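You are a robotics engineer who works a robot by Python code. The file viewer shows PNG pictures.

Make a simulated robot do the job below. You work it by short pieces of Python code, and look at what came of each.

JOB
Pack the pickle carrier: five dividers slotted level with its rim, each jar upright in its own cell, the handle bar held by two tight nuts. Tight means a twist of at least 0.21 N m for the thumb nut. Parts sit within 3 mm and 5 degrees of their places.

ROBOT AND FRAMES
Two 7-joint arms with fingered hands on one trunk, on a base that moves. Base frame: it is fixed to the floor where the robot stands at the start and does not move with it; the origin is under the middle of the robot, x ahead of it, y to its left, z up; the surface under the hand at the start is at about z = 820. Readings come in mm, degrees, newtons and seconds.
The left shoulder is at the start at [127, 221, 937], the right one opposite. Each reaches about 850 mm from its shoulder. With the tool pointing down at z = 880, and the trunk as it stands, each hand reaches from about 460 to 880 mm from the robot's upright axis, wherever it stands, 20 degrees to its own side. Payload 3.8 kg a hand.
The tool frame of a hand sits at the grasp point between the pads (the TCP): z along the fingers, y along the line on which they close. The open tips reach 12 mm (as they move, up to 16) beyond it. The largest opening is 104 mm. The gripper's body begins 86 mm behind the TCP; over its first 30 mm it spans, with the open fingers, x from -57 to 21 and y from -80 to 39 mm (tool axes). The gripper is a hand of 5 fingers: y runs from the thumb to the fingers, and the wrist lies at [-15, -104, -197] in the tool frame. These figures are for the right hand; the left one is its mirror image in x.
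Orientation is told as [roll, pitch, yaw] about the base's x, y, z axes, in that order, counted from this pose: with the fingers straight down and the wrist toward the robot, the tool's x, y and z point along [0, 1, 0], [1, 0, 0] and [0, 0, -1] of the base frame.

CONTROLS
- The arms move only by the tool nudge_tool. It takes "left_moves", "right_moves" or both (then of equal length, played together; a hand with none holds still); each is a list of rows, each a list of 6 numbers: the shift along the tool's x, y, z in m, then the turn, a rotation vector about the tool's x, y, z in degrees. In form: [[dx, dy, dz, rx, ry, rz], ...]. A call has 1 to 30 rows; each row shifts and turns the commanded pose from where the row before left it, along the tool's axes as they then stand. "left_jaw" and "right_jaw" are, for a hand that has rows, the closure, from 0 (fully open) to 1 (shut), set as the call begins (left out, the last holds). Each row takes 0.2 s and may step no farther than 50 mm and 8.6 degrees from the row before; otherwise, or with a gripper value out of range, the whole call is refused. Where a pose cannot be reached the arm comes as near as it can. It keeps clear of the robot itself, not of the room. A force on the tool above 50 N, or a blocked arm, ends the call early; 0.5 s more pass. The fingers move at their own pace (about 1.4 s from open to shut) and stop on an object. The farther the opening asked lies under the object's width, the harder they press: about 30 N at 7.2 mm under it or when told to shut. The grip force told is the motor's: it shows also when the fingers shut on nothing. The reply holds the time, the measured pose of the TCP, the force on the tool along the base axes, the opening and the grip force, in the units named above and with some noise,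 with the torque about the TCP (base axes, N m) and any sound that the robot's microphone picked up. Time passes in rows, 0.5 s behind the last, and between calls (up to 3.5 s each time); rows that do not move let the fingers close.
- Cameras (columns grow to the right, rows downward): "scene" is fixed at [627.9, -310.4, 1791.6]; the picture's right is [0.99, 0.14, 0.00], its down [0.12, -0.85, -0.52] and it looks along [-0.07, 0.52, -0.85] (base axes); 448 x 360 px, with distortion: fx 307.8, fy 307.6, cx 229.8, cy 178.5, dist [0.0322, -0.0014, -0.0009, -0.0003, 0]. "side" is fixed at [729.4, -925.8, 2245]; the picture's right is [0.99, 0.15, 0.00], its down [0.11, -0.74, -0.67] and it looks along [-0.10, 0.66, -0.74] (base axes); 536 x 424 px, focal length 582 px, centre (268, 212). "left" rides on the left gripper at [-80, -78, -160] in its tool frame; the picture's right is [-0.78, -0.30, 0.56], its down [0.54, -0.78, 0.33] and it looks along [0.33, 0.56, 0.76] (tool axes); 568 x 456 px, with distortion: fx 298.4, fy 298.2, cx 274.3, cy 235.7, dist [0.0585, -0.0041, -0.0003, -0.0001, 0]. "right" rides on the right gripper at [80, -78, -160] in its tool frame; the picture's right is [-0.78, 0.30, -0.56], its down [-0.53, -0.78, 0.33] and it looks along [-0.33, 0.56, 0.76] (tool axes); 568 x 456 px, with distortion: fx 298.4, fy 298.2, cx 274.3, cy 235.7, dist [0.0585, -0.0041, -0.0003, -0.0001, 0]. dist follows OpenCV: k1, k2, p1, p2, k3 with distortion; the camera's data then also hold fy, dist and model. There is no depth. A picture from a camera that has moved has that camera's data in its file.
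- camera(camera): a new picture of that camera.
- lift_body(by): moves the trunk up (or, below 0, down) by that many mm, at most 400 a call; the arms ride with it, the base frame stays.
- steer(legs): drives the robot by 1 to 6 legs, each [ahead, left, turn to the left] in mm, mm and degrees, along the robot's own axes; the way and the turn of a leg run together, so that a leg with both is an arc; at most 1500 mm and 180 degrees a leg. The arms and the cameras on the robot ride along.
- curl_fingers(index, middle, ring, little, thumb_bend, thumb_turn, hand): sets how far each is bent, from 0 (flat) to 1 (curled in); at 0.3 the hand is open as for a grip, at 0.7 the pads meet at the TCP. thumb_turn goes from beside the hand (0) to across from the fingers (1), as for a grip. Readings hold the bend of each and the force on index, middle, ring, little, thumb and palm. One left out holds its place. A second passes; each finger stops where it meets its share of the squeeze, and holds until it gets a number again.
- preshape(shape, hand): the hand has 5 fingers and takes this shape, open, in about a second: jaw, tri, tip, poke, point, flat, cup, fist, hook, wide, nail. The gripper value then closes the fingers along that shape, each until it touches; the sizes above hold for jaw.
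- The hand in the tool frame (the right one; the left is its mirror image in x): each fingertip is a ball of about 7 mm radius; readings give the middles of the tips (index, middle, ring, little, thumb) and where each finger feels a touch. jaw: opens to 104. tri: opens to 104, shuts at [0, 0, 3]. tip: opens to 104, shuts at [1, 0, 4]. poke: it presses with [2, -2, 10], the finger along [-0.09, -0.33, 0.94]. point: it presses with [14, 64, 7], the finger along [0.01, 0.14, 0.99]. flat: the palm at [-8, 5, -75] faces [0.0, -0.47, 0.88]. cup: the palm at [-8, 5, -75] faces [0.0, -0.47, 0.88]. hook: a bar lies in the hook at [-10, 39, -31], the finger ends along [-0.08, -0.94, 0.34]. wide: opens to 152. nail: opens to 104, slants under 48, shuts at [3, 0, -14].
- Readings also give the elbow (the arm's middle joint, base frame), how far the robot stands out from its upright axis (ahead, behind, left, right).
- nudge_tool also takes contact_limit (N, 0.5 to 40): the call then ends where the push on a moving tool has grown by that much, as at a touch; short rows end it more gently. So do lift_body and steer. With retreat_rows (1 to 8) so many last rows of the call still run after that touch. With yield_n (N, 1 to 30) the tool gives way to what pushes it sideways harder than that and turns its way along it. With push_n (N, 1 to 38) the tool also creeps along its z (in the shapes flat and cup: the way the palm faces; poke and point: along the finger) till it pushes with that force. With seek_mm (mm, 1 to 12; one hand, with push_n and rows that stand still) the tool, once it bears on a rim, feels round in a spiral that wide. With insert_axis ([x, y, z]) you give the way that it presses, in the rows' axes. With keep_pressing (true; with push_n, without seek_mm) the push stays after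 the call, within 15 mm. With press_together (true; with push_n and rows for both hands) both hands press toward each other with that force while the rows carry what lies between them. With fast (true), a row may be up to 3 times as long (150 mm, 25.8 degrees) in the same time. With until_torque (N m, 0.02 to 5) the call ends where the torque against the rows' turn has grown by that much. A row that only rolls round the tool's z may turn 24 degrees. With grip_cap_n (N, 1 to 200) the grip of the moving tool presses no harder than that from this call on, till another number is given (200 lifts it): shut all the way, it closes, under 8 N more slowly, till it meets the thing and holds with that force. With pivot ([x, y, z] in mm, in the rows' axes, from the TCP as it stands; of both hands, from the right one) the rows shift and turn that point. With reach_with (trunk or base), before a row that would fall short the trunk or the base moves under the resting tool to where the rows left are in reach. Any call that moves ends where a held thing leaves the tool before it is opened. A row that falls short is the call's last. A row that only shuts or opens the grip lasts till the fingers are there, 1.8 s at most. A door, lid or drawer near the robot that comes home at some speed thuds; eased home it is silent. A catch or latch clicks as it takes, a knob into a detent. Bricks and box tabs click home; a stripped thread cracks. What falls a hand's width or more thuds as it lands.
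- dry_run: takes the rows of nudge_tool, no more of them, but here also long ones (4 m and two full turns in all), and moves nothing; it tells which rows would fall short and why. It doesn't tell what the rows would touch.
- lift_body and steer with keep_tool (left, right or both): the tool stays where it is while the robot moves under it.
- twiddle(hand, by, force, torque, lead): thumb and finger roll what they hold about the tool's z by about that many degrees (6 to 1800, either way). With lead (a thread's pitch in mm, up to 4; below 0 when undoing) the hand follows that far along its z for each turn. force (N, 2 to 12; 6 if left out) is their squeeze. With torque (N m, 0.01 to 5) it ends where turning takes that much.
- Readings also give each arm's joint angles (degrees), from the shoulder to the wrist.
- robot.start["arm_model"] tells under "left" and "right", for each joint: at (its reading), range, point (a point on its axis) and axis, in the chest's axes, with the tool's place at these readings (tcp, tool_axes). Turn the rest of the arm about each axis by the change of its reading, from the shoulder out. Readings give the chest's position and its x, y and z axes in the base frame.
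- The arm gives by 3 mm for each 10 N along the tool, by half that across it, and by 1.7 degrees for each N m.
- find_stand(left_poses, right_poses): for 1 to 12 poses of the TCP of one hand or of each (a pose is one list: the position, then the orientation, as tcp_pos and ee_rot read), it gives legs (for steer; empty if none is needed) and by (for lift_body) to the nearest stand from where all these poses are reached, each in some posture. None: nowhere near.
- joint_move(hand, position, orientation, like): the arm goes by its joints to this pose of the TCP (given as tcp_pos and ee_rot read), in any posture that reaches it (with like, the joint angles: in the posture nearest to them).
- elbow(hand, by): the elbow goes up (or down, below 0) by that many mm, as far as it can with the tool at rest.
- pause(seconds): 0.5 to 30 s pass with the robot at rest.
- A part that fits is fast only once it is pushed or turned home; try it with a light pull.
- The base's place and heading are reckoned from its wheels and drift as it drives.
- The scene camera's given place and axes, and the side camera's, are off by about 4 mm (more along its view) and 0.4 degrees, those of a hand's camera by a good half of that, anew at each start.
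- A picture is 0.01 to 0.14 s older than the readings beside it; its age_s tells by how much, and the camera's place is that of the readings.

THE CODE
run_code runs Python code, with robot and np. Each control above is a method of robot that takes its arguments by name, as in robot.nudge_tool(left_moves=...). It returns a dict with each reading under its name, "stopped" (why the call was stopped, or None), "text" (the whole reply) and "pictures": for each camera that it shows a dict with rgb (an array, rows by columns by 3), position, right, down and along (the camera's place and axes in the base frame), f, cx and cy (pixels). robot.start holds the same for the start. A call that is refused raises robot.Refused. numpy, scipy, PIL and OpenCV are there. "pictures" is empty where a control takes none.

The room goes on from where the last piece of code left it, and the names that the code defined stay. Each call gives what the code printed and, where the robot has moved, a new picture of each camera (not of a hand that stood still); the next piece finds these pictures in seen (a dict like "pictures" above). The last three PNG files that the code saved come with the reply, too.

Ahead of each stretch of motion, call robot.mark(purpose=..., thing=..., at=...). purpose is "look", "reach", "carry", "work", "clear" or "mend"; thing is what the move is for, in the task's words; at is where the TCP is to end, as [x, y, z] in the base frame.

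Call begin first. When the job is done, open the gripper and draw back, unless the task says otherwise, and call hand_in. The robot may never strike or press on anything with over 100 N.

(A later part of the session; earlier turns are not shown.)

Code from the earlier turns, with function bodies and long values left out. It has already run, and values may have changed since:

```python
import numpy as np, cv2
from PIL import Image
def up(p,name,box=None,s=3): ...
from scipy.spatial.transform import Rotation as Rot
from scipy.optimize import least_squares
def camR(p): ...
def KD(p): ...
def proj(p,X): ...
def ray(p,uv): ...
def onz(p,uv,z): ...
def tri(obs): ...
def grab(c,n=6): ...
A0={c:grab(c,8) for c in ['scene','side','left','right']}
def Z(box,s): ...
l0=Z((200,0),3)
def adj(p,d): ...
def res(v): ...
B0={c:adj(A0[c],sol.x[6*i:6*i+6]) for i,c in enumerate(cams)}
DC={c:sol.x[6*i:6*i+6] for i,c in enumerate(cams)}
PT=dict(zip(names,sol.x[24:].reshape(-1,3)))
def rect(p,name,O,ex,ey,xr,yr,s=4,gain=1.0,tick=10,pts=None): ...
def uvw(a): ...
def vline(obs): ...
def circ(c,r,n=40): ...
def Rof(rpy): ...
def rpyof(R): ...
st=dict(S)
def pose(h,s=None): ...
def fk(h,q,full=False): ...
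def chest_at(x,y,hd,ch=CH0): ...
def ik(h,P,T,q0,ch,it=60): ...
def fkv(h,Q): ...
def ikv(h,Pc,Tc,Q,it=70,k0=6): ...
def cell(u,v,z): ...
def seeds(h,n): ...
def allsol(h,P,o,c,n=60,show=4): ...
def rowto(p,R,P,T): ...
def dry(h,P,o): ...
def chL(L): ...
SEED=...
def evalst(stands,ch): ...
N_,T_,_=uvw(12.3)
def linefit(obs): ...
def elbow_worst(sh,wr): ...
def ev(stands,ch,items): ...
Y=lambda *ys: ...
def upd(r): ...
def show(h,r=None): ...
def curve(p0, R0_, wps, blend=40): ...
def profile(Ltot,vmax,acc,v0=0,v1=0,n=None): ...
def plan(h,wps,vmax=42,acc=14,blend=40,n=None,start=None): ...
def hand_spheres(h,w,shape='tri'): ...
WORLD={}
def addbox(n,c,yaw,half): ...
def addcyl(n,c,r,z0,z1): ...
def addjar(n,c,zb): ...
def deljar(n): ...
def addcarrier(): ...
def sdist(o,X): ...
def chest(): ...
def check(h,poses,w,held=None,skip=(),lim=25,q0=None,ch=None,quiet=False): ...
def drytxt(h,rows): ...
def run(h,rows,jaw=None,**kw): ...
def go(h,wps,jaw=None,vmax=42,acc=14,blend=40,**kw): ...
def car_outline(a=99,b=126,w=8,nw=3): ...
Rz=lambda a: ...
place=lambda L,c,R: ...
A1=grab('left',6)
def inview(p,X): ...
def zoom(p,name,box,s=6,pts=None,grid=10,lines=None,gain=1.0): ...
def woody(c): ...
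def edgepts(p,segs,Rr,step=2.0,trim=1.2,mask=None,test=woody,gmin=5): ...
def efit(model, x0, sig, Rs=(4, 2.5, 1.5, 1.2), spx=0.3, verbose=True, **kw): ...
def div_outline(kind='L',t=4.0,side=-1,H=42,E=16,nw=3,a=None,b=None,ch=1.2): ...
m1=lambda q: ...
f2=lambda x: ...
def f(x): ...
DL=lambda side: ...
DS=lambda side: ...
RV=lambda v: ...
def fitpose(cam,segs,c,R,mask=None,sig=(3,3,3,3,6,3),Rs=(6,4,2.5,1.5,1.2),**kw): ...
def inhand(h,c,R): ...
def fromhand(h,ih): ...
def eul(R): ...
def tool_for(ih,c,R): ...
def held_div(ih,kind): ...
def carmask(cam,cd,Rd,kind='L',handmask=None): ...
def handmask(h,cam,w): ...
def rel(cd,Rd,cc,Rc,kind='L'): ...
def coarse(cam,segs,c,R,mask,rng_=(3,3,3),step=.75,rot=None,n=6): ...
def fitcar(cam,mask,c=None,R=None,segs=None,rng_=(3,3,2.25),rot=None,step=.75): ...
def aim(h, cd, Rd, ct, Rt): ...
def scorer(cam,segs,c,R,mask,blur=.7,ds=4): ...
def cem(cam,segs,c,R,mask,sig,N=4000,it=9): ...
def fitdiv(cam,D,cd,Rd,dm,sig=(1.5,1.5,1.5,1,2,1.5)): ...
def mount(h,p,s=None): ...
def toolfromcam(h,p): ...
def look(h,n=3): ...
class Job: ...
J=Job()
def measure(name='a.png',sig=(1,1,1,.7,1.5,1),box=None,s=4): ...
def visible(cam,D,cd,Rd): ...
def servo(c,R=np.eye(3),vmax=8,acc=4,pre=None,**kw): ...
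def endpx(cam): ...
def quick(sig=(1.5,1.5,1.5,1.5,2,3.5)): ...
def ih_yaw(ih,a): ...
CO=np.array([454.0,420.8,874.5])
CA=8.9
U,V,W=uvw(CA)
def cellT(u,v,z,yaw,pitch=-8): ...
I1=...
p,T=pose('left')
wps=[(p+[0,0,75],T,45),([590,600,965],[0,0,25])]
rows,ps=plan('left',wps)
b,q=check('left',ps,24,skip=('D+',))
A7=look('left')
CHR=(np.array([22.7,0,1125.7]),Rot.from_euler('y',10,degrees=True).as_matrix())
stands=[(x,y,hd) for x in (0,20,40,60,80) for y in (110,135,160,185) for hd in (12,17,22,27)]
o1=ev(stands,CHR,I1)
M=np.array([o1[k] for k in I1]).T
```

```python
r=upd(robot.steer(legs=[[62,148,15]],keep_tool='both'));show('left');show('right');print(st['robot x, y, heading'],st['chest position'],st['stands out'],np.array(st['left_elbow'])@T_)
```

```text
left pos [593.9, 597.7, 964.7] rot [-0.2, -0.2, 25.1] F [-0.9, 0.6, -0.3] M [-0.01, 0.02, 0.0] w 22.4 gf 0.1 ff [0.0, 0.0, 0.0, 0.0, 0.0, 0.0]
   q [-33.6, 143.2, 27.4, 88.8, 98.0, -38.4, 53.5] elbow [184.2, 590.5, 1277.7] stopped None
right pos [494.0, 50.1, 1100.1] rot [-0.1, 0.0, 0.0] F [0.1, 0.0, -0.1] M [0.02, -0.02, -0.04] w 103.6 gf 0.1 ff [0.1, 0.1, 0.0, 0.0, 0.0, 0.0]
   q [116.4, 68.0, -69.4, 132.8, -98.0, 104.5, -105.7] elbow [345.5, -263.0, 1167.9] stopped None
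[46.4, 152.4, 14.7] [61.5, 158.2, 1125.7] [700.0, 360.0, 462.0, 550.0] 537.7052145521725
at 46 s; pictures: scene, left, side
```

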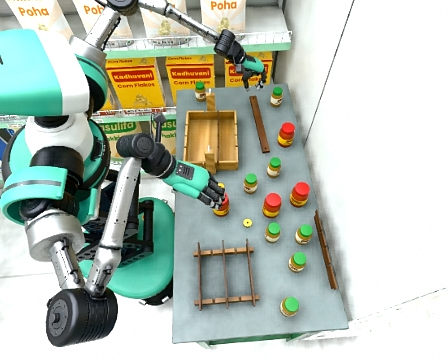

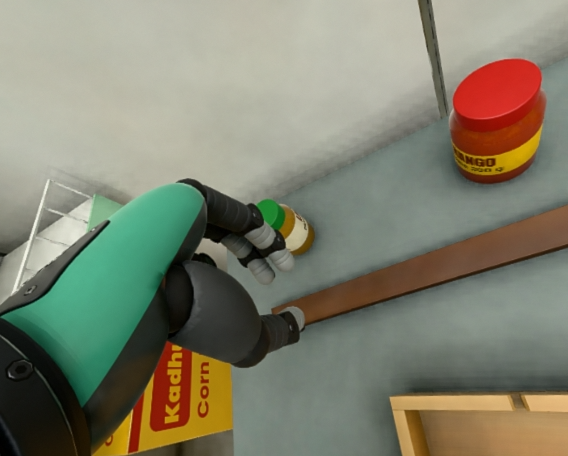

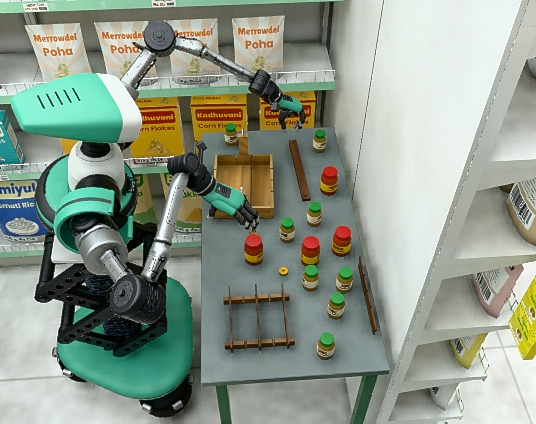

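```python
def track(ref,cam,X,half=11,srch=14):
    a=proj(ref,X)[0];b=proj(cam,X)[0];g=lambda p:p['rgb'].astype(np.float32)
    tp=cv2.getRectSubPix(g(ref),(2*half+1,2*half+1),tuple(map(float,a)));ar=cv2.getRectSubPix(g(cam),(2*(half+srch)+1,)*2,tuple(map(float,b)))
    m=cv2.matchTemplate(ar,tp,cv2.TM_CCOEFF_NORMED);y,x=np.unravel_index(m.argmax(),m.shape)
    if not(0<x<m.shape[1]-1 and 0<y<m.shape[0]-1): return b,0
    dx=.5*(m[y,x-1]-m[y,x+1])/(m[y,x-1]-2*m[y,x]+m[y,x+1]);dy=.5*(m[y-1,x]-m[y+1,x])/(m[y-1,x]-2*m[y,x]+m[y+1,x])
    return b+[x+dx-srch,y+dy-srch],m.max()
nr_=grab('right',3);nl_=grab('left',3)
obs=[]
for n in ['G1','G2','G3','G4','G5','R1','R2','R3','nutA','nutB','L2a','L2b','S1a','S2a','S3a']:
    uv,s=track(A0['right'],nr_,PT[n],half=16);obs.append((nr_,PT[n],uv,s))
for X in [PT['R4']-[0,0,20],PT['G7']-[0,0,10],cell(99,126,CO[2]),cell(95,54,CO[2]),PT['bh2']]:
    uv,s=track(A7,nl_,X,half=16);obs.append((nl_,X,uv,s))
obs=[o for o in obs if o[3]>.9];piv=np.array([600,300,0.])
def rr(x): return np.concatenate([proj(c,Rz(x[2]).T@(X-piv-[x[0],x[1],0])+piv)[0]-uv for c,X,uv,s in obs])
s=least_squares(rr,[0,0,0],loss='soft_l1');print(len(obs),s.x,s.fun.round(1))
OFFR=Rz(s.x[2]);OFFt=piv+[s.x[0],s.x[1],0]-OFFR@piv
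```

```text
20 [-1.89  2.13  0.27] [ 0.1  0.1 -0.2 -0.3 -0.3 -0.  -0.1 -0.1 -0.3 -0.1 -0.5 -0.4 -0.1 -0.1  0.   0.1 -0.2 -0.4 -0.2 -0.3 -0.1 -0.  -0.1  0.3 -0.3 -0.2 -0.4 -0.1 -0.2 -0.2  3.1
 -0.2 -0.4  0.4  0.4 -0.5  0.6 -0.1 -0.7  0.6]
at 46 s; pictures: none, as the robot has not moved
```

```python
RAW={}
def upd(r):
    for k,v in r.items():
        if k in ('pictures','text'): continue
        RAW[k]=v
        if k.endswith('_tcp_pos') or k.endswith('_elbow') or k=='chest position': v=(OFFR@np.array(v)+OFFt).round(1).tolist()
        elif k.endswith('_ee_rot'): v=rpyof(OFFR@Rof(v)).round(2).tolist()
        elif k=='chest axes': v=(np.array(v)@OFFR.T).tolist()
        st[k]=v
    return r
upd(r)
_grab=grab
def grab(c,n=3):
    p=_grab(c,n)
    if c in ('left','right'):
        p['position']=OFFR@p['position']+OFFt
        for k in ('right','down','along'): p[k]=OFFR@p[k]
        return p
    return adj(p,DC[c])
def toraw(P,T): return (OFFR.T@(np.array(P,float)-OFFt)).tolist(),rpyof(OFFR.T@T).tolist()
def drawhand(cam,h,w,box,s):
    im=zoom(cam,None,box,s);p,T=pose(h);Sp=hand_spheres(h,w);X=Sp[:,:3]@T.T+p
    for x,r_ in zip(X,Sp[:,3]):
        q=(proj(cam,x)[0]-box[:2]+.5)*s;d=(x-cam['position'])@cam['along'];cv2.circle(im,(int(q[0]),int(q[1])),int(r_*cam['f']/d*s),(255,255,0),1,cv2.LINE_AA)
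    return im
sc=grab('scene');sd=grab('side')
Image.fromarray(np.vstack([np.hstack([zoom(sc,None,(205,25,280,100),9),drawhand(sc,'left',22,(205,25,280,100),9)]),np.hstack([zoom(sd,None,(240,62,315,137),9),drawhand(sd,'left',22,(240,62,315,137),9)])])).save('a.png')
```

```text
at 46 s; pictures: a.png
```

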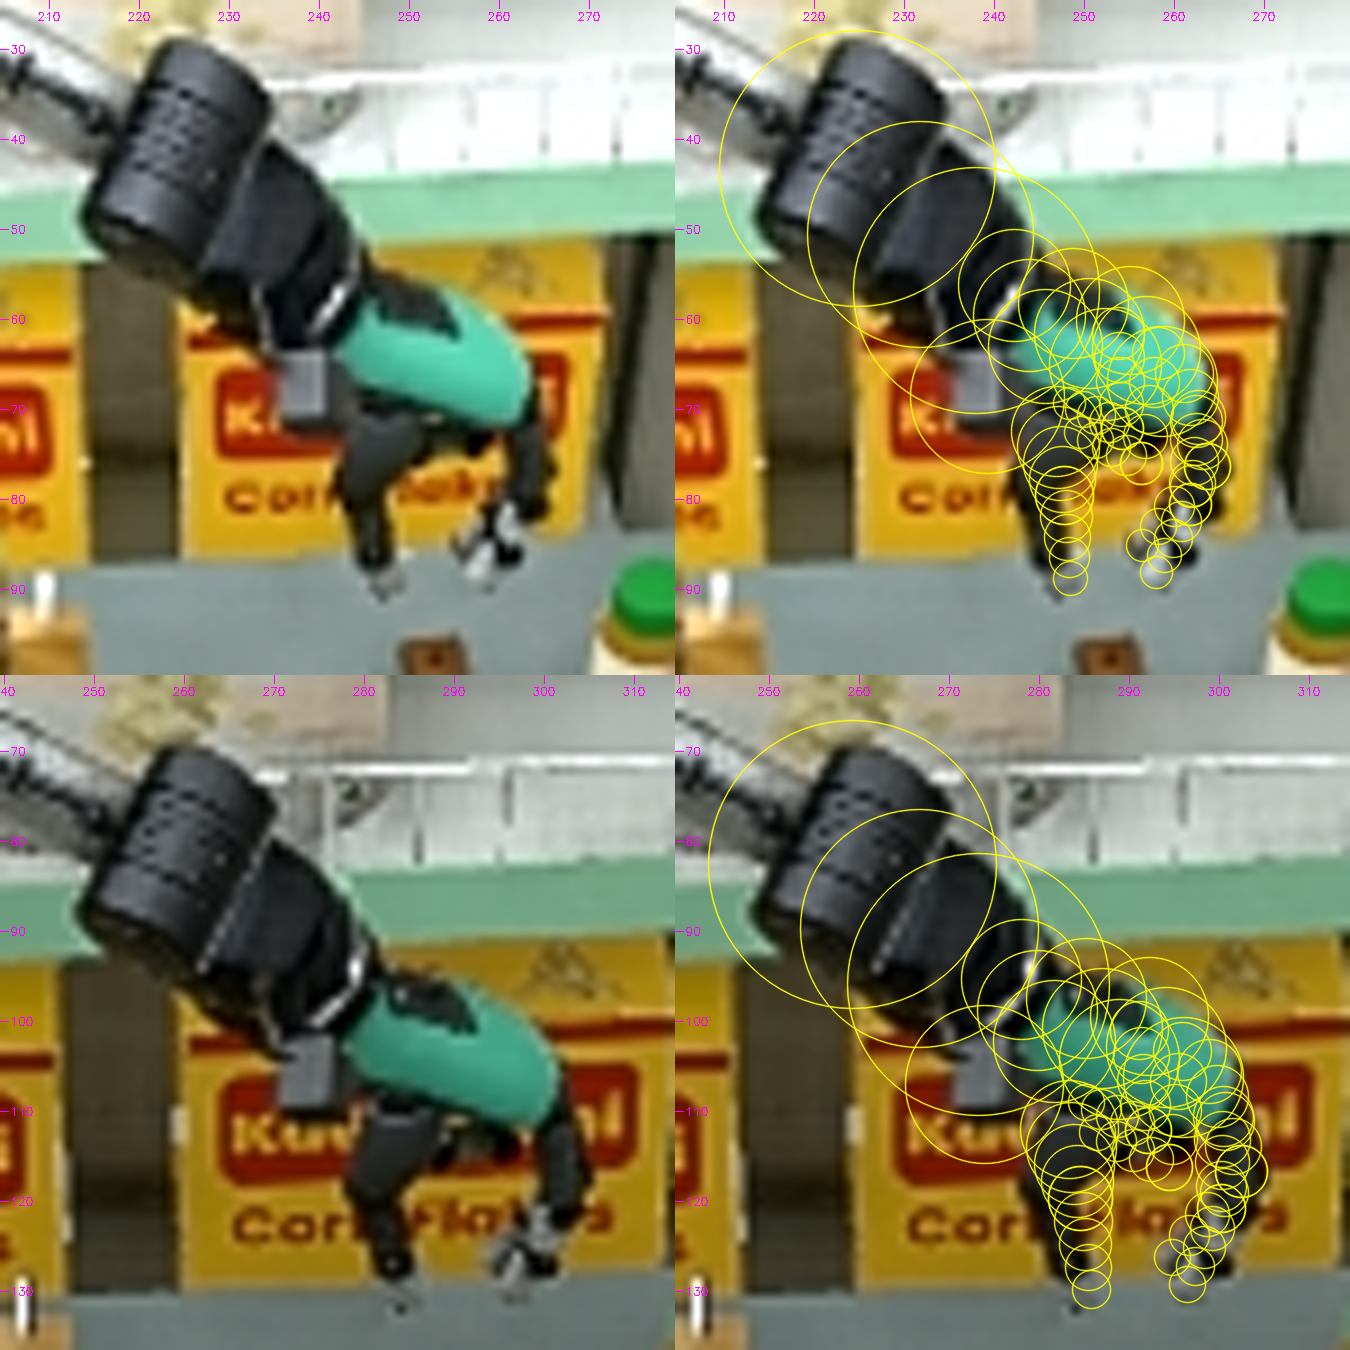

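```python
def hand_spheres(h,w,shape='tri'):
    a=w/2+7;L=[]
    def cap(p,q,r1,r2,n=5):
        for t in np.linspace(0,1,n): L.append([*(np.array(p)*(1-t)+np.array(q)*t),r1*(1-t)+r2*t])
    cap([7,a,4],[8,a+8,-6],7,7.5,2);cap([8,a+8,-6],[10,26+.5*a,-28],7.5,9,4);cap([10,26+.5*a,-28],[13,28,-78],9,11)
    cap([-10,a,4],[-11,34+.48*a,-30],7,10);cap([-11,34+.48*a,-30],[-11,30,-80],10,12)
    cap([-25,-8,-50],[-28,22,-24],7,9);cap([-28,22,-24],[-30,26,-76],9,11)
    cap([-36,-9,-56],[-42,18,-32],7,9);cap([-42,18,-32],[-47,15,-76],9,11)
    cap([0,-a,3],[0,-.85*a-9,-14],7.5,9,3);cap([0,-.85*a-9,-14],[0,-.55*a-20,-44],9,12,4);cap([0,-.55*a-20,-44],[0,-28,-75],12,18)
    for x in (2,-17,-36): cap([x,15,-90],[x,-35,-118],22,22,3)
    L+=[[-15,-58,-136,40],[-15,-80,-165,38],[-15,-104,-197,50],[35,-78,-160,10],[55,-84,-166,10],[83,-83,-167,21]]
    L=np.array(L,float)
    if h=='left': L[:,0]*=-1
    return L
def handmask(h,cam,w):
    p,T=pose(h);Sp=hand_spheres(h,w)[:-3];X=Sp[:,:3]@T.T+p;m=np.zeros(cam['rgb'].shape[:2],np.uint8)
    for x,r in zip(X,Sp[:,3]):
        if not inview(cam,x)[0]: continue
        d=np.linalg.norm(x-cam['position']);q=proj(cam,x)[0];cv2.circle(m,(int(q[0]),int(q[1])),int(cam['f']*(r+2)/d*1.15),1,-1)
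    return m>0
q0=np.array(st['right_joint angles']);c=chest()
for P,o in (([830,15,960],[0,-16,12.3]),([800,10,1000],[0,-30,12.3]),([780,10,1050],[0,-45,20]),([700,50,1100],[0,-50,40])):
  for q,m,el in allsol('right',P,o,c,show=0):
    Q=q0+np.linspace(0,1,21)[:,None]*(q-q0);X=fkv('right',Q)[0]@c[1].T+c[0];d=(X[-1]-X[0]);d/=np.linalg.norm(d)
    dev=np.linalg.norm(np.cross(X-X[0],d),axis=1);print(P,q.round(),round(m),el.round(),'dev',dev.max().round(),'zmin',X[:,2].min().round(),'nmax',(X@N_).max().round(),X[10].round())
```

```text
[830, 15, 960] [ 83.  51. -64.  76.  53. -52.  30.] 63 [ 402. -198. 1072.] dev 316.0 zmin 960.0 nmax 851.0 [ 603.  227. 1320.]
[830, 15, 960] [ 59.  24.  -8.  76.  23. -70.   3.] 45 [ 400. -100.  966.] dev 418.0 zmin 960.0 nmax 850.0 [ 547.  201. 1467.]
[830, 15, 960] [ 108.   53. -101.   76. -115.   40. -140.] 32 [ 402. -204. 1140.] dev 58.0 zmin 960.0 nmax 814.0 [ 666.   88. 1049.]
[830, 15, 960] [-50. 135.  42.  76.  79. -26.  48.] 12 [ 401. -179. 1209.] dev 241.0 zmin 960.0 nmax 821.0 [ 672.  -23. 1208.]
[830, 15, 960] [ -50.  135.   41.   76. -100.   25. -132.] 12 [ 401. -178. 1212.] dev 251.0 zmin 960.0 nmax 814.0 [ 658. -191. 1032.]
[830, 15, 960] [ 80. -22.  59.  76. 150.  67. 135.] 1 [ 394.  105. 1039.] dev 462.0 zmin 960.0 nmax 814.0 [ 188.  -91. 1473.]
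[800, 10, 1000] [ 47.  29.  -4.  95.  23. -63.   9.] 49 [ 363. -135.  932.] dev 370.0 zmin 1000.0 nmax 804.0 [ 491.  224. 1419.]
[800, 10, 1000] [ 96.  66. -85.  95.  39. -40.  56.] 49 [ 363. -253. 1112.] dev 245.0 zmin 1000.0 nmax 793.0 [ 556.  232. 1239.]
[800, 10, 1000] [-40. 125.  37.  95.  34. -27.  87.] 22 [ 363. -228. 1217.] dev 129.0 zmin 1000.0 nmax 784.0 [ 637.   33. 1157.]
[800, 10, 1000] [  85.   65.  -71.   95. -142.   42. -129.] 22 [ 363. -251. 1089.] dev 52.0 zmin 1000.0 nmax 784.0 [ 665.   70. 1078.]
[800, 10, 1000] [ -43.  123.   41.   95. -145.   28.  -97.] 19 [ 363. -234. 1206.] dev 204.0 zmin 1000.0 nmax 784.0 [ 680. -152. 1053.]
[800, 10, 1000] [137. -21. 138.  95. 142.  42.  70.] 2 [ 363.   98. 1269.] dev 578.0 zmin 1000.0 nmax 784.0 [  -6. -326. 1290.]
[780, 10, 1050] [ 39.  27.   6. 104.  33. -52.  -3.] 40 [ 337. -138.  907.] dev 364.0 zmin 1050.0 nmax 774.0 [ 438.  220. 1414.]
[780, 10, 1050] [ 48.  62. -27. 104.  32. -34.  37.] 40 [ 329. -261. 1020.] dev 258.0 zmin 1050.0 nmax 767.0 [ 509.  222. 1281.]
[780, 10, 1050] [ 92.  75. -82. 104.  20. -26.  70.] 40 [ 328. -283. 1109.] dev 201.0 zmin 1050.0 nmax 764.0 [ 538.  215. 1198.]
[780, 10, 1050] [-33. 114.  33. 104.  -4. -23. 113.] 33 [ 330. -267. 1200.] dev 67.0 zmin 1050.0 nmax 764.0 [ 626.   55. 1128.]
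[780, 10, 1050] [  51.   65.  -32.  104. -149.   32. -138.] 15 [ 328. -266. 1033.] dev 69.0 zmin 1050.0 nmax 764.0 [ 656.   90. 1104.]
[780, 10, 1050] [  44.    6.   19.  104. -154.   62.  157.] 10 [344. -37. 894.] dev 261.0 zmin 1050.0 nmax 764.0 [ 618.  186. 1297.]
[780, 10, 1050] [-21. 133.   8. 104. 155.  28. -25.] 9 [ 334. -215. 1279.] dev 210.0 zmin 1050.0 nmax 764.0 [ 486.   55. 1274.]
[780, 10, 1050] [142. -17. 141. 104. 153.  60.  53.] 6 [ 356.   78. 1294.] dev 542.0 zmin 1022.0 nmax 764.0 [   3. -312. 1211.]
[780, 10, 1050] [ 139.  -20.  137.  104.  -26.  -62. -123.] 3 [ 357.   93. 1281.] dev 663.0 zmin 1050.0 nmax 764.0 [ -60. -316. 1455.]
[700, 50, 1100] [-29.  99.  40. 113.  24.  -4.  72.] 31 [ 285. -307. 1154.] dev 106.0 zmin 1084.0 nmax 695.0 [ 528.  128. 1171.]
[700, 50, 1100] [-19. 101.  28. 113. -18.  -4. 117.] 31 [ 284. -305. 1169.] dev 76.0 zmin 1087.0 nmax 695.0 [ 578.   99. 1125.]
[700, 50, 1100] [-12. 105.  20. 113. 129.   6. -27.] 31 [ 283. -301. 1187.] dev 217.0 zmin 1074.0 nmax 697.0 [ 448.  111. 1296.]
[700, 50, 1100] [ 35.  35.  10. 113.  62. -54. -13.] 31 [ 321. -177.  915.] dev 360.0 zmin 1098.0 nmax 716.0 [ 408.  200. 1418.]
[700, 50, 1100] [100.  84. -86. 113.  62.  -8.  29.] 31 [ 287. -308. 1122.] dev 203.0 zmin 1083.0 nmax 695.0 [ 453.  203. 1224.]
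[700, 50, 1100] [ 54.  81. -36. 113.  70. -14.  17.] 31 [ 290. -305. 1089.] dev 226.0 zmin 1085.0 nmax 697.0 [ 450.  195. 1264.]
[700, 50, 1100] [ -38.   97.   51.  113. -138.    5. -126.] 26 [ 285. -308. 1145.] dev 68.0 zmin 1091.0 nmax 695.0 [ 653.    5. 1093.]
[700, 50, 1100] [ 112.   84.  -98.  113. -120.    7. -147.] 25 [ 287. -308. 1127.] dev 43.0 zmin 1094.0 nmax 695.0 [ 617.   93. 1096.]
[700, 50, 1100] [  41.   12.   20.  113. -128.   71.  154.] 18 [338. -71. 891.] dev 211.0 zmin 1100.0 nmax 695.0 [ 572.  197. 1252.]
[700, 50, 1100] [152. -17. 140. 113. 138.  82.  53.] 6 [ 327.   68. 1328.] dev 423.0 zmin 1014.0 nmax 695.0 [  15. -243. 1163.]
[700, 50, 1100] [  -4.  133.   -4.  113.  -71.  -29. -166.] 6 [ 285. -234. 1303.] dev 84.0 zmin 1054.0 nmax 695.0 [ 605.   -2. 1057.]
[700, 50, 1100] [ 149.  -19.  138.  113.  -41.  -84. -125.] 4 [ 329.   80. 1319.] dev 615.0 zmin 1076.0 nmax 695.0 [-101. -339. 1393.]
at 46 s; pictures: none, as the robot has not moved
```

```python
cands=[];Pc=[];Tc=[];Qs=[]
for P in ([800,10,1000],[810,20,980],[780,30,1020],[760,10,1040],[780,-30,1020],[800,60,1000],[740,20,1000]):
    for pit in (-16,-25,-35,-45):
        for yaw in (12,25,40):
            for j3 in (-70,-90,-110):
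                cands.append((P,[0,pit,yaw]));Pc.append(c[1].T@(np.array(P)-c[0]));Tc.append(c[1].T@Rof([0,pit,yaw]));Qs.append([30-j3*.8,66,j3,95,35,-35,55])
Q,e,m,pts=ikv('right',np.array(Pc),np.array(Tc),np.array(Qs,float),it=40,k0=0)
out=[]
for i,q in enumerate(Q):
    if e[i]>1 or q[1]>80 or q[5]>-10: continue
    X=fkv('right',q0+np.linspace(0,1,21)[:,None]*(q-q0))[0]@c[1].T+c[0];d=(X[-1]-X[0]);d/=np.linalg.norm(d)
    dev=np.linalg.norm(np.cross(X-X[0],d),axis=1).max()
    cost=np.linalg.norm(np.array(cands[i][0])-[860,20,930])+4*np.hypot(cands[i][1][1]+16,cands[i][1][2]-12)
    out.append((dev>188,round(cost),round(dev),cands[i],q.round().tolist(),X[10].round().tolist()))
for o in sorted(out)[:8]: print(o)
```

```text
(np.False_, 198, 172, ([810, 20, 980], [0, -45, 25]), [89.0, 68.0, -89.0, 92.0, -4.0, -13.0, 92.0], [587.0, 205.0, 1129.0])
(np.False_, 198, 182, ([810, 20, 980], [0, -45, 25]), [81.0, 68.0, -78.0, 92.0, 5.0, -13.0, 80.0], [575.0, 210.0, 1147.0])
(np.False_, 220, 171, ([800, 10, 1000], [0, -45, 25]), [95.0, 72.0, -93.0, 95.0, 2.0, -13.0, 88.0], [574.0, 202.0, 1138.0])
(np.False_, 220, 181, ([800, 10, 1000], [0, -45, 25]), [85.0, 71.0, -81.0, 95.0, 11.0, -14.0, 76.0], [563.0, 207.0, 1156.0])
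(np.False_, 228, 185, ([800, 60, 1000], [0, -45, 25]), [97.0, 66.0, -95.0, 96.0, 1.0, -20.0, 90.0], [567.0, 225.0, 1144.0])
(np.False_, 246, 184, ([780, -30, 1020], [0, -45, 12]), [106.0, 77.0, -103.0, 106.0, 4.0, -31.0, 89.0], [562.0, 205.0, 1162.0])
(np.False_, 248, 178, ([780, 30, 1020], [0, -45, 25]), [103.0, 73.0, -99.0, 101.0, 7.0, -18.0, 85.0], [552.0, 212.0, 1150.0])
(np.False_, 248, 187, ([780, 30, 1020], [0, -45, 25]), [90.0, 73.0, -84.0, 101.0, 14.0, -19.0, 75.0], [544.0, 215.0, 1169.0])
at 46 s; pictures: none, as the robot has not moved
```

```python
qt=np.array([89,68,-89,92,-4,-13,92.]);Pq,Tq,pts,_=fkv('right',q0+np.linspace(0,1,41)[:,None]*(qt-q0))
Sp=hand_spheres('right',104);best={}
for P,T in zip(Pq,Tq):
    X=(Sp[:,:3]@T.T+P)@c[1].T+c[0]
    for n,o in WORLD.items(): best[n]=min(best.get(n,999),(sdist(o,X)-Sp[:,3]).min())
print({k:round(v) for k,v in best.items() if v<70})
if min(best.values())>20:
    upd(robot.preshape(shape='tri',hand='right'))
    P_,o_=toraw([810,20,980],Rof([0,-45,25]))
    try:
        r=upd(robot.joint_move(hand='right',position=P_,orientation=o_,like=qt.tolist()));show('right');print(r['t'])
    except robot.Refused as ex: print('refused',ex)
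```

```text
{'G3': 69, 'G3l': 63, 'G4': 66, 'G4l': 59, 'G5': 43, 'G5l': 27, 'wall': 64}
right pos [810.5, 20.9, 979.6] rot [0.5, -44.9, 24.67] F [-0.4, -0.8, 0.1] M [-0.03, -0.03, 0.02] w 102.0 gf 0.0 ff [0.0, 0.1, 0.0, 0.0, 0.0, 0.0]
   q [86.1, 68.6, -84.5, 92.1, -1.2, -13.6, 88.0] elbow [353.9, -260.2, 1090.0] stopped None
51.4
at 51 s; pictures: scene, right, side
```

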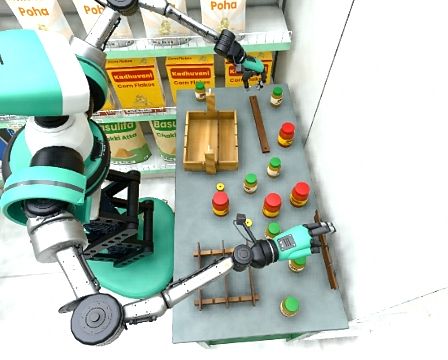

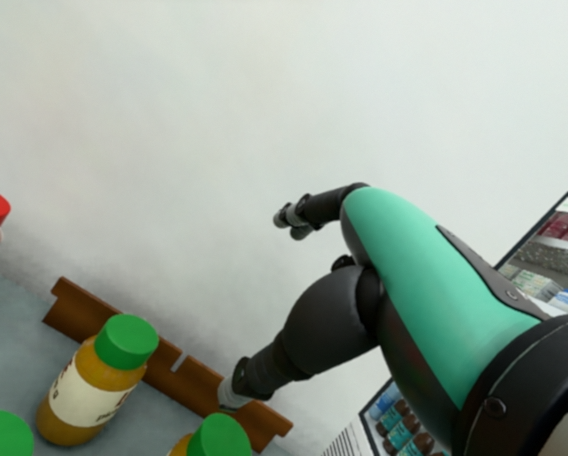

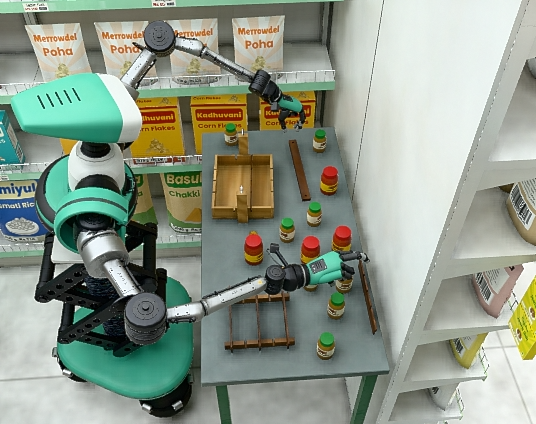

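```python
cam=look('right');c2=(PT['L2a']+PT['L2b'])/2+[0,0,1]
def notmask(cam,h,w,extra=None):
    hm=handmask(h,cam,w);im=cam['rgb'].astype(int);gr=(im[...,1]>im[...,0]+30)&(im[...,1]>im[...,2]+20)
    m=cv2.dilate((hm|gr).astype(np.uint8),np.ones((5,5),np.uint8))>0
    return lambda q:not m[int(round(q[1])),int(round(q[0]))]
mk=notmask(cam,'right',102)
cd,Rd=cem(cam,DL(-1),c2,Rz(12.3),mk,(3,3,2,.2,.2,.5));cd,Rd=fitpose(cam,DL(-1),cd,Rd,mk,sig=(3,3,2,.2,.2,.5),Rs=(1.5,1.2));print(cd,eul(Rd),cd@N_)
zoom(cam,'a.png',(20,250,320,456),4,gain=1.5,lines=place(DL(-1),cd,Rd))
u2,v2,_=uvw(12.3);g2=cd-v2*19-u2*1.5;g2[2]=853.5;addbox('L2',cd-[0,0,21.5],12.3,[2,126,21.5])
Tg=Rof([0,-16,12.3])
rows,ps=plan('right',[(g2+[0,0,90]-u2*14,Tg,50),(g2+[0,0,42]-u2*3,Tg)],vmax=30,acc=10)
b,q=check('right',ps[:3],70,lim=30);b,q=check('right',ps[3:],40,lim=30,q0=q);check('right',ps[-1:]+[(g2,Tg)],20,q0=q);print(drytxt('right',rows))
```

```text
n [261] mad px 0.09 x [-0.05  0.12 -0.25 -0.03  0.06 -0.09] sd [0.12 0.1  0.09 0.07 0.09 0.09]
[879.29  45.37 860.04] [-0.07  0.09 12.33] 868.7678204476211
3 rows; q [ 102.   63. -102.   87.   23.  -17.   73.] elbow [ 371. -245. 1119.] margin (45, 3, 2) err 0.0 near {}
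7 rows; q [ 103.   40. -109.   54.   76.  -28.   33.] elbow [ 432. -144. 1121.] margin (31, 3, 2) err 0.0 near {'wall': (-1.1, 6, (-11, 46, -30)), 'L2': (29.8, 6, (0, -27, 3))}
2 rows; q [  97.   38. -106.   49.   74.  -25.   32.] elbow [ 435. -132. 1096.] margin (40, 3, 0) err 0.0 near {'wall': (0.5, 1, (-11, 42, -30)), 'G5l': (22.3, 1, (0, -28, -67)), 'table': (17.9, 1, (0, -17, 3)), 'L2': (6.9, 1, (-10, 17, 4))}
every row is in reach
at 51 s; pictures: scene, side, a.png
```

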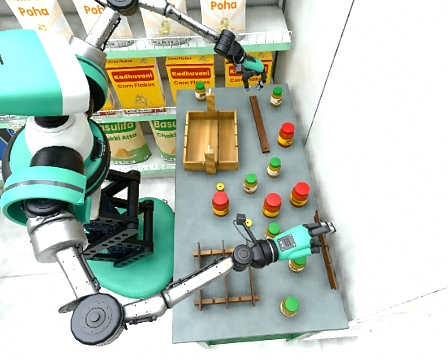

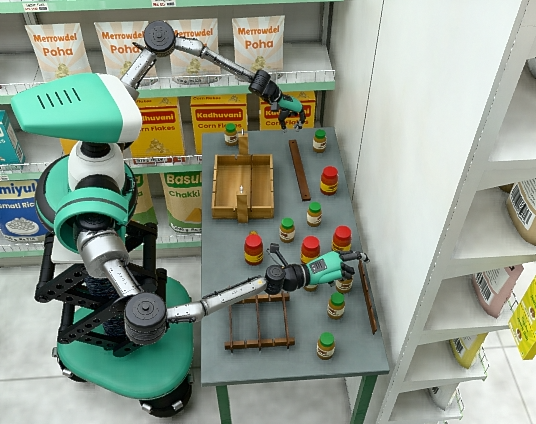

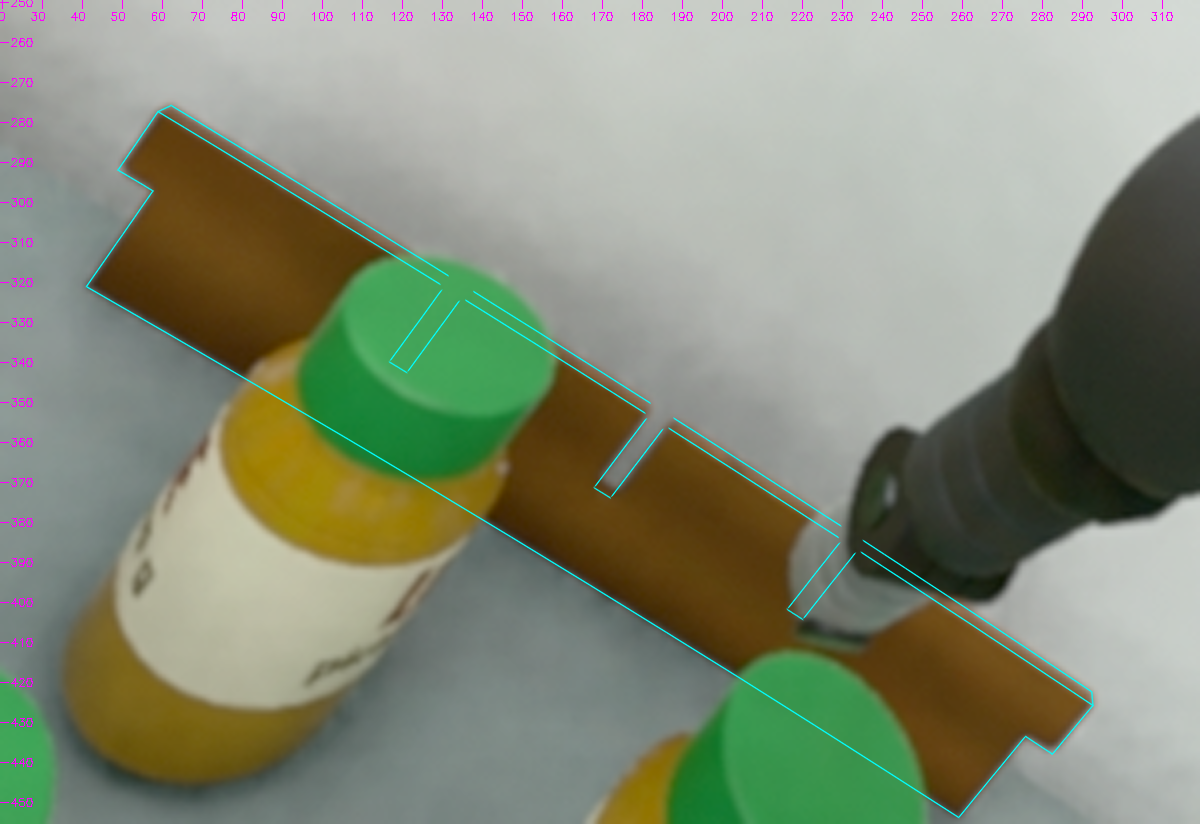

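```python
Tg=Rof([0,-20,12.3]);g2[2]=851.5
rows,ps=plan('right',[(g2+[0,0,90]-u2*22,Tg,50),(g2+[0,0,40]-u2*3,Tg)],vmax=24,acc=8)
b,q=check('right',ps[:5],60,lim=30);check('right',ps[5:]+[(g2,Tg)],20,q0=q)
run('right',rows,jaw=0.80);show('right');print(st['right_fingertips'])
cam=look('right');mk=notmask(cam,'right',20)
cd2,Rd2=cem(cam,DL(-1),cd,Rd,mk,(2,2,2,.2,.2,.5));cd2,Rd2=fitpose(cam,DL(-1),cd2,Rd2,mk,sig=(3,3,2,.2,.2,.5),Rs=(1.5,1.2));print(cd2,eul(Rd2),cd2@N_)
p,T=pose('right');tips=np.array(st['right_fingertips'])[[0,1,4]]@T.T+p
zoom(cam,'a.png',(20,150,340,400),4,gain=1.5,lines=place(DL(-1),cd2,Rd2),pts=tips)
```

```text
5 rows; q [ 107.   59. -108.   82.   37.  -21.   64.] elbow [ 386. -227. 1132.] margin (39, 3, 4) err 0.0 near {}
7 rows; q [  95.   40. -106.   54.   61.  -21.   44.] elbow [ 431. -144. 1092.] margin (36, 3, 1) err 0.0 near {'wall': (3.4, 6, (-11, 42, -30)), 'L2': (6.8, 6, (-10, 17, 4)), 'G5': (21.2, 6, (0, -28, -59)), 'G5l': (16.4, 6, (0, -28, -75)), 'table': (14.9, 6, (0, -17, 3))}
right pos [879.6, 25.5, 892.1] rot [-0.3, -20.2, 12.77] F [0.8, 0.4, 0.6] M [-0.03, -0.01, -0.02] w 21.0 gf 0.0 ff [0.0, 0.1, 0.0, 0.0, 0.0, 0.0]
   q [107.1, 41.1, -119.3, 59.1, 66.7, -21.0, 48.1] elbow [430.5, -150.1, 1133.6] stopped None
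[[8.9, 17.3, 4.2], [-9.0, 18.0, 3.7], [-24.9, -6.8, -54.7], [-36.6, -9.4, -62.2], [0.0, -19.3, 2.0]]
n [426] mad px 0.07 x [-0.    0.06 -0.03  0.   -0.02 -0.02] sd [0.06 0.05 0.07 0.05 0.05 0.03]
[878.26  44.89 860.04] [-0.08  0.09 12.38] 867.6626043487444
at 54 s; pictures: scene, right, side, a.png
```

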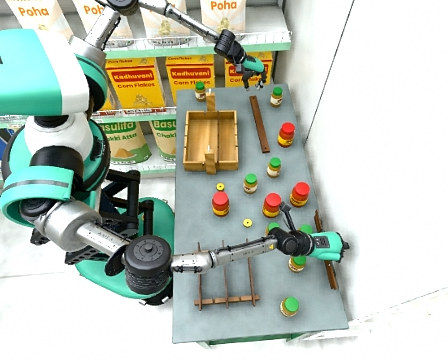

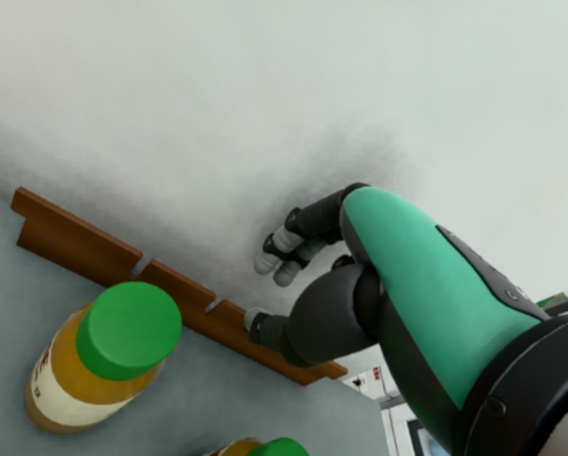

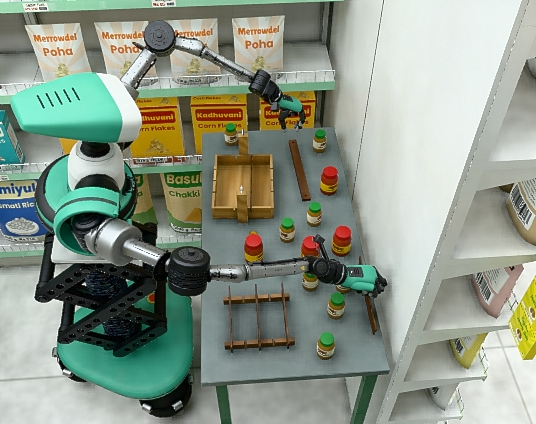

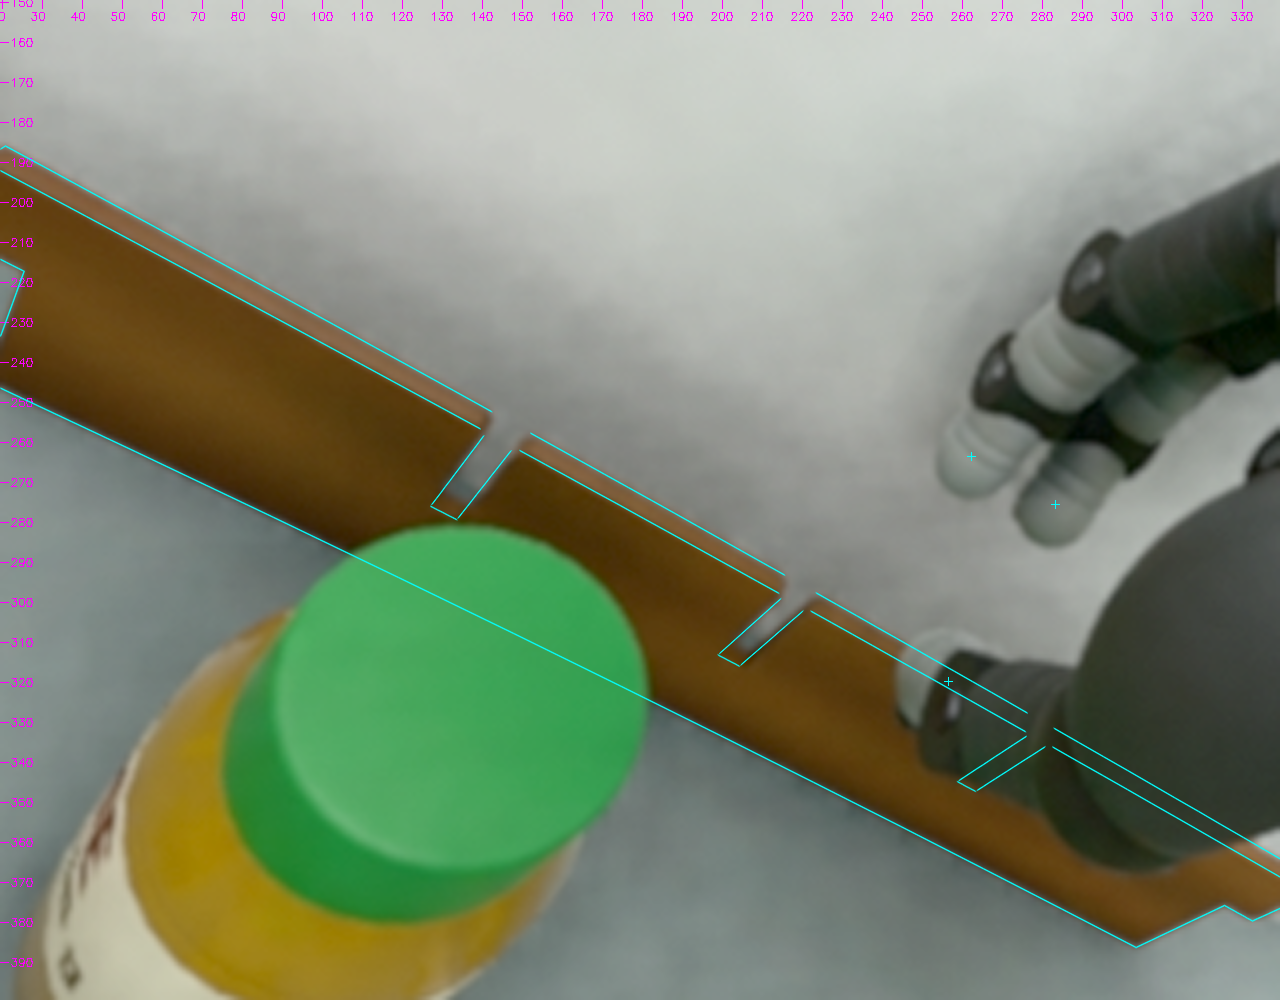

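```python
g2=cd2-v2*19-u2*1.5;g2[2]=850
r=go('right',[(g2,Tg)],vmax=14,acc=7,contact_limit=4);show('right')
if not r['stopped']:
    run('right',[[0]*6],jaw=1.0);show('right')
    upd(robot.curl_fingers(ring=1.0,hand='right'));show('right');print(st['right_fingertips'],st.get('right_touch'))
cam=look('right');mk=notmask(cam,'right',2)
gp=pose('right')[0];Rr=Rz(12.3)@RV([0,-10,0])@Rz(-12.3)
cd,Rd=cem(cam,DL(-1),gp+Rr@(cd2-gp),Rr@Rd2,mk,(2,2,2,1.5,4,5));cd,Rd=fitpose(cam,DL(-1),cd,Rd,mk,sig=(2,2,2,2,2,2),Rs=(1.5,1.2));print(cd,eul(Rd))
zoom(cam,'a.png',(0,100,320,400),4,gain=1.5,lines=place(DL(-1),cd,Rd))
```

```text
right pos [880.0, 23.8, 850.5] rot [0.1, -20.1, 12.37] F [-0.4, 0.5, 0.0] M [-0.02, -0.01, -0.02] w 21.0 gf 0.0 ff [0.1, 0.0, 0.1, 0.0, 0.1, 0.0]
   q [101.1, 39.2, -117.8, 54.7, 61.9, -17.6, 52.2] elbow [435.4, -139.2, 1112.7] stopped None
right pos [881.2, 25.7, 850.5] rot [0.0, -20.1, 12.37] F [-0.4, -0.4, 0.6] M [0.0, 0.01, 0.04] w 0.0 gf 30.1 ff [14.4, 14.9, 0.0, 0.1, 29.4, 0.0]
   q [101.2, 39.4, -117.7, 55.2, 61.3, -17.7, 52.6] elbow [436.1, -144.4, 1109.2] stopped None
right pos [881.3, 25.7, 850.4] rot [0.0, -20.1, 12.37] F [-0.6, -0.7, 0.2] M [-0.02, -0.03, -0.01] w 0.0 gf 29.3 ff [14.7, 14.8, 0.0, 0.0, 29.5, 0.0]
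   q [101.2, 39.4, -117.7, 55.1, 61.4, -17.7, 52.5] elbow [436.1, -144.4, 1109.2] stopped None
[[8.5, 6.8, 3.6], [-8.4, 7.5, 2.7], [-25.0, -10.9, -63.1], [-36.9, -7.4, -70.2], [0.4, -5.4, 3.0]] [[7.5, 3.3, 3.6], [-7.7, 3.1, 3.4], None, None, [0.4, -1.3, 2.4]]
n [329] mad px 0.07 x [ 0.15 -0.47 -0.1   0.37 -0.3   0.37] sd [0.11 0.07 0.14 0.08 0.05 0.06]
[876.81  44.87 862.44] [  0.77 -12.25   9.97]
at 59 s; pictures: scene, right, side, a.png
```

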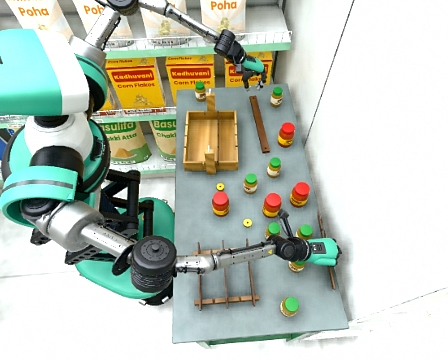

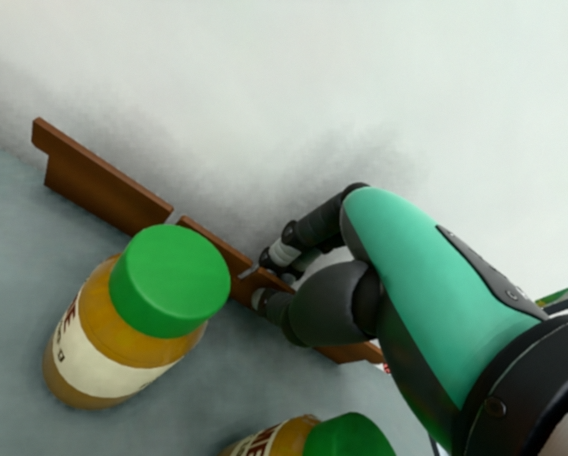

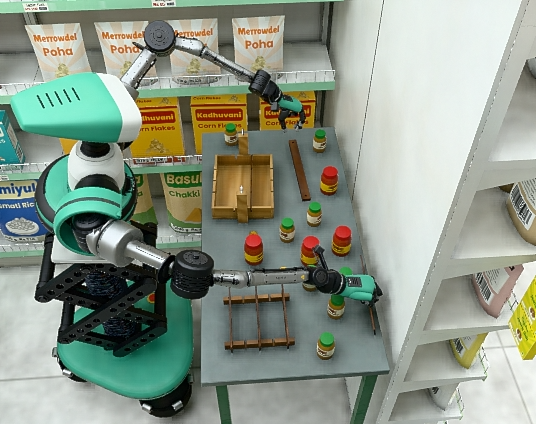

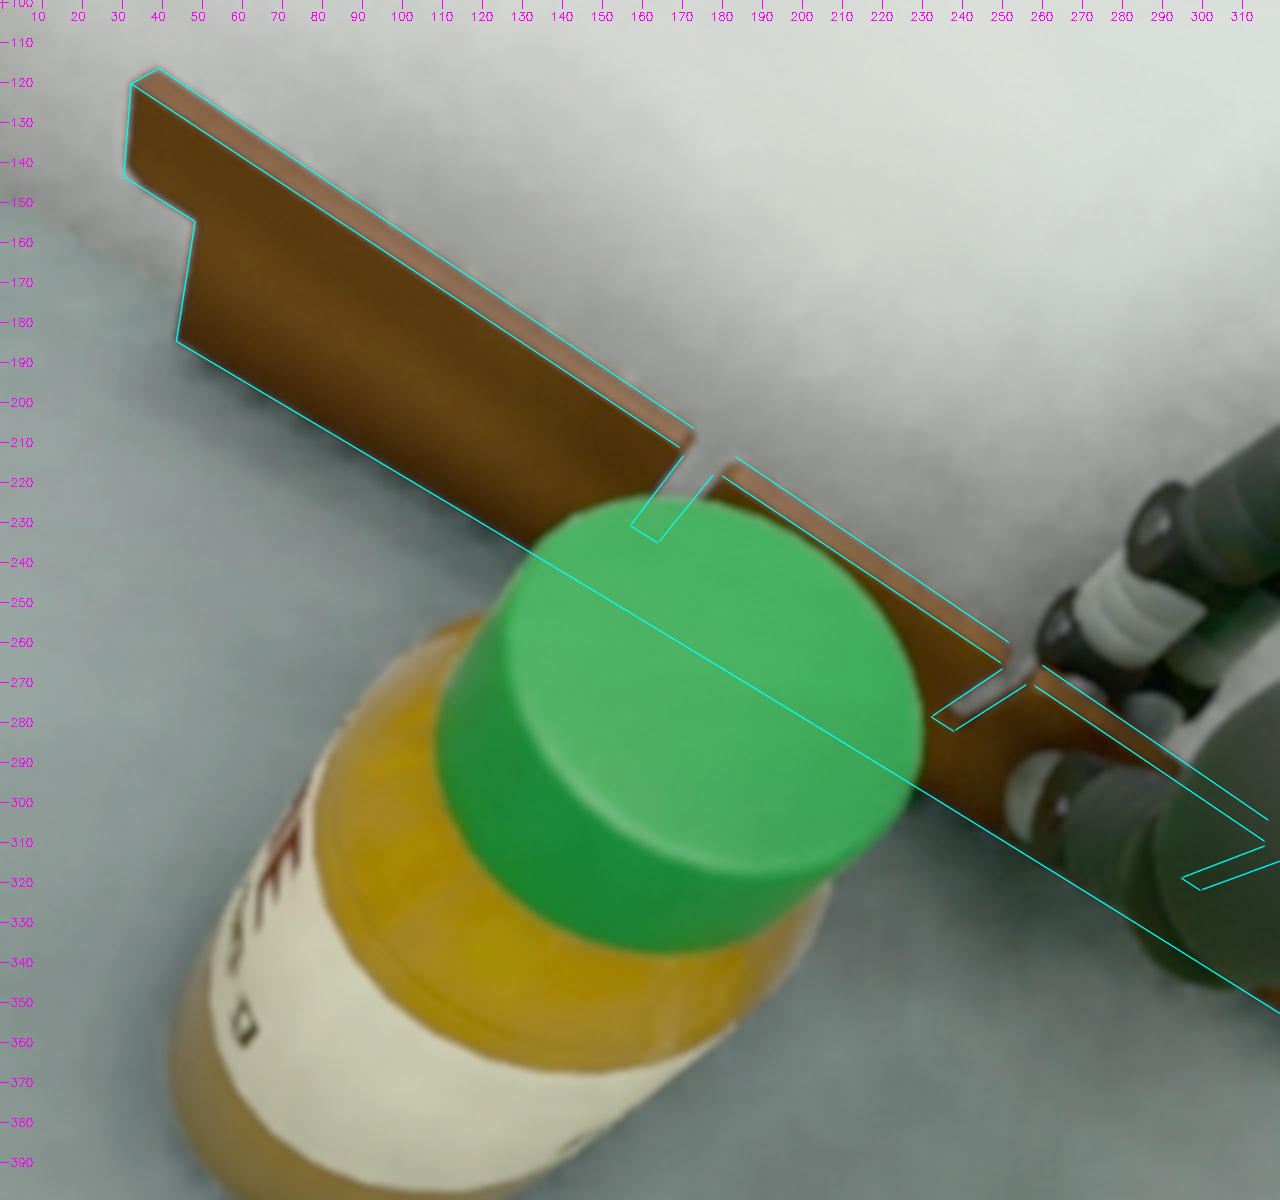

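```python
_sdist=sdist
def sdist(o,X):
    if o[0]=='sph': return (np.linalg.norm(X[:,None]-o[1][None,:,:3],axis=2)-o[1][None,:,3]).min(1)
    return _sdist(o,X)
def addarm(h):
    p,T=pose(h);Sp=hand_spheres(h,st[h+'_grip_width']);X=np.c_[Sp[:,:3]@T.T+p,Sp[:,3]]
    ch=chest();pts=fk(h,st[h+'_joint angles'],True)[2]@ch[1].T+ch[0]
    arm=[[*pts[3],66]]+[[*(pts[3]*(1-t)+pts[5]*t),38] for t in np.linspace(.2,.9,7)]
    WORLD['other']=('sph',np.vstack([X,arm]))
WORLD.pop('L2');addarm('left')
J.h='right';J.kind='L';J.side=-1;J.dm=None;J.ih=inhand('right',cd,Rd);J.cc=CO-[0,0,2];J.Rc=Rz(CA)
Pt,Tt=tool_for(J.ih,cell(-27,0,CO[2]-2),Rz(CA));print(Pt,rpyof(Tt))
p,T=pose('right');Ph=Pt+[0,0,43.3+9]-U*8
wps=[(p+[0,0,135]-u2*12,T,70),(Ph+[0,0,125]+U*25-V*45,Tt,60),(Ph+[0,0,55]-U*5,Tt,30),(Ph,Tt)]
rows,ps=plan('right',wps,vmax=42,acc=10)
dense=plan('right',wps,vmax=10,acc=10)[1]
b,q=check('right',dense[1:],2,held_div(J.ih,'L'));check('right',[(Pt,Tt)],22,q0=q);print(len(rows),drytxt('right',rows))
```

```text
[428.17 396.67 860.97] [-0.27 -7.85 11.09]
78 rows; q [ 119.   -3. -107.  105.   62.  -86.  116.] elbow [ 413.   70. 1205.] margin (20, 2, 77) err 0.0 near {'G5l': (22.5, 0, (0, -27, -67)), 'table': (15.2, 0, (-95, -5, 29)), 'wall': (10.6, 0, (-11, 37, -30)), 'stud-1': (9.9, 64, (-72, -4, 29)), 'post-1': (10.6, 68, (-95, -5, 29)), 'post1': (17.1, 77, (143, 8, -9)), 'wv1': (7.7, 77, (135, 3, 29)), 'wv-1': (7.7, 77, (-95, -5, 29))}
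1 rows; q [ 113.   -5. -112.  102.   56.  -84.  119.] elbow [ 417.   79. 1175.] margin (18, 2, 0) err 0.0 near {'wu-1': (22.6, 0, (0, -28, -34)), 'D+': (15.1, 0, (-10, 36, -21))}
23 every row is in reach
at 59 s; pictures: scene, side
```

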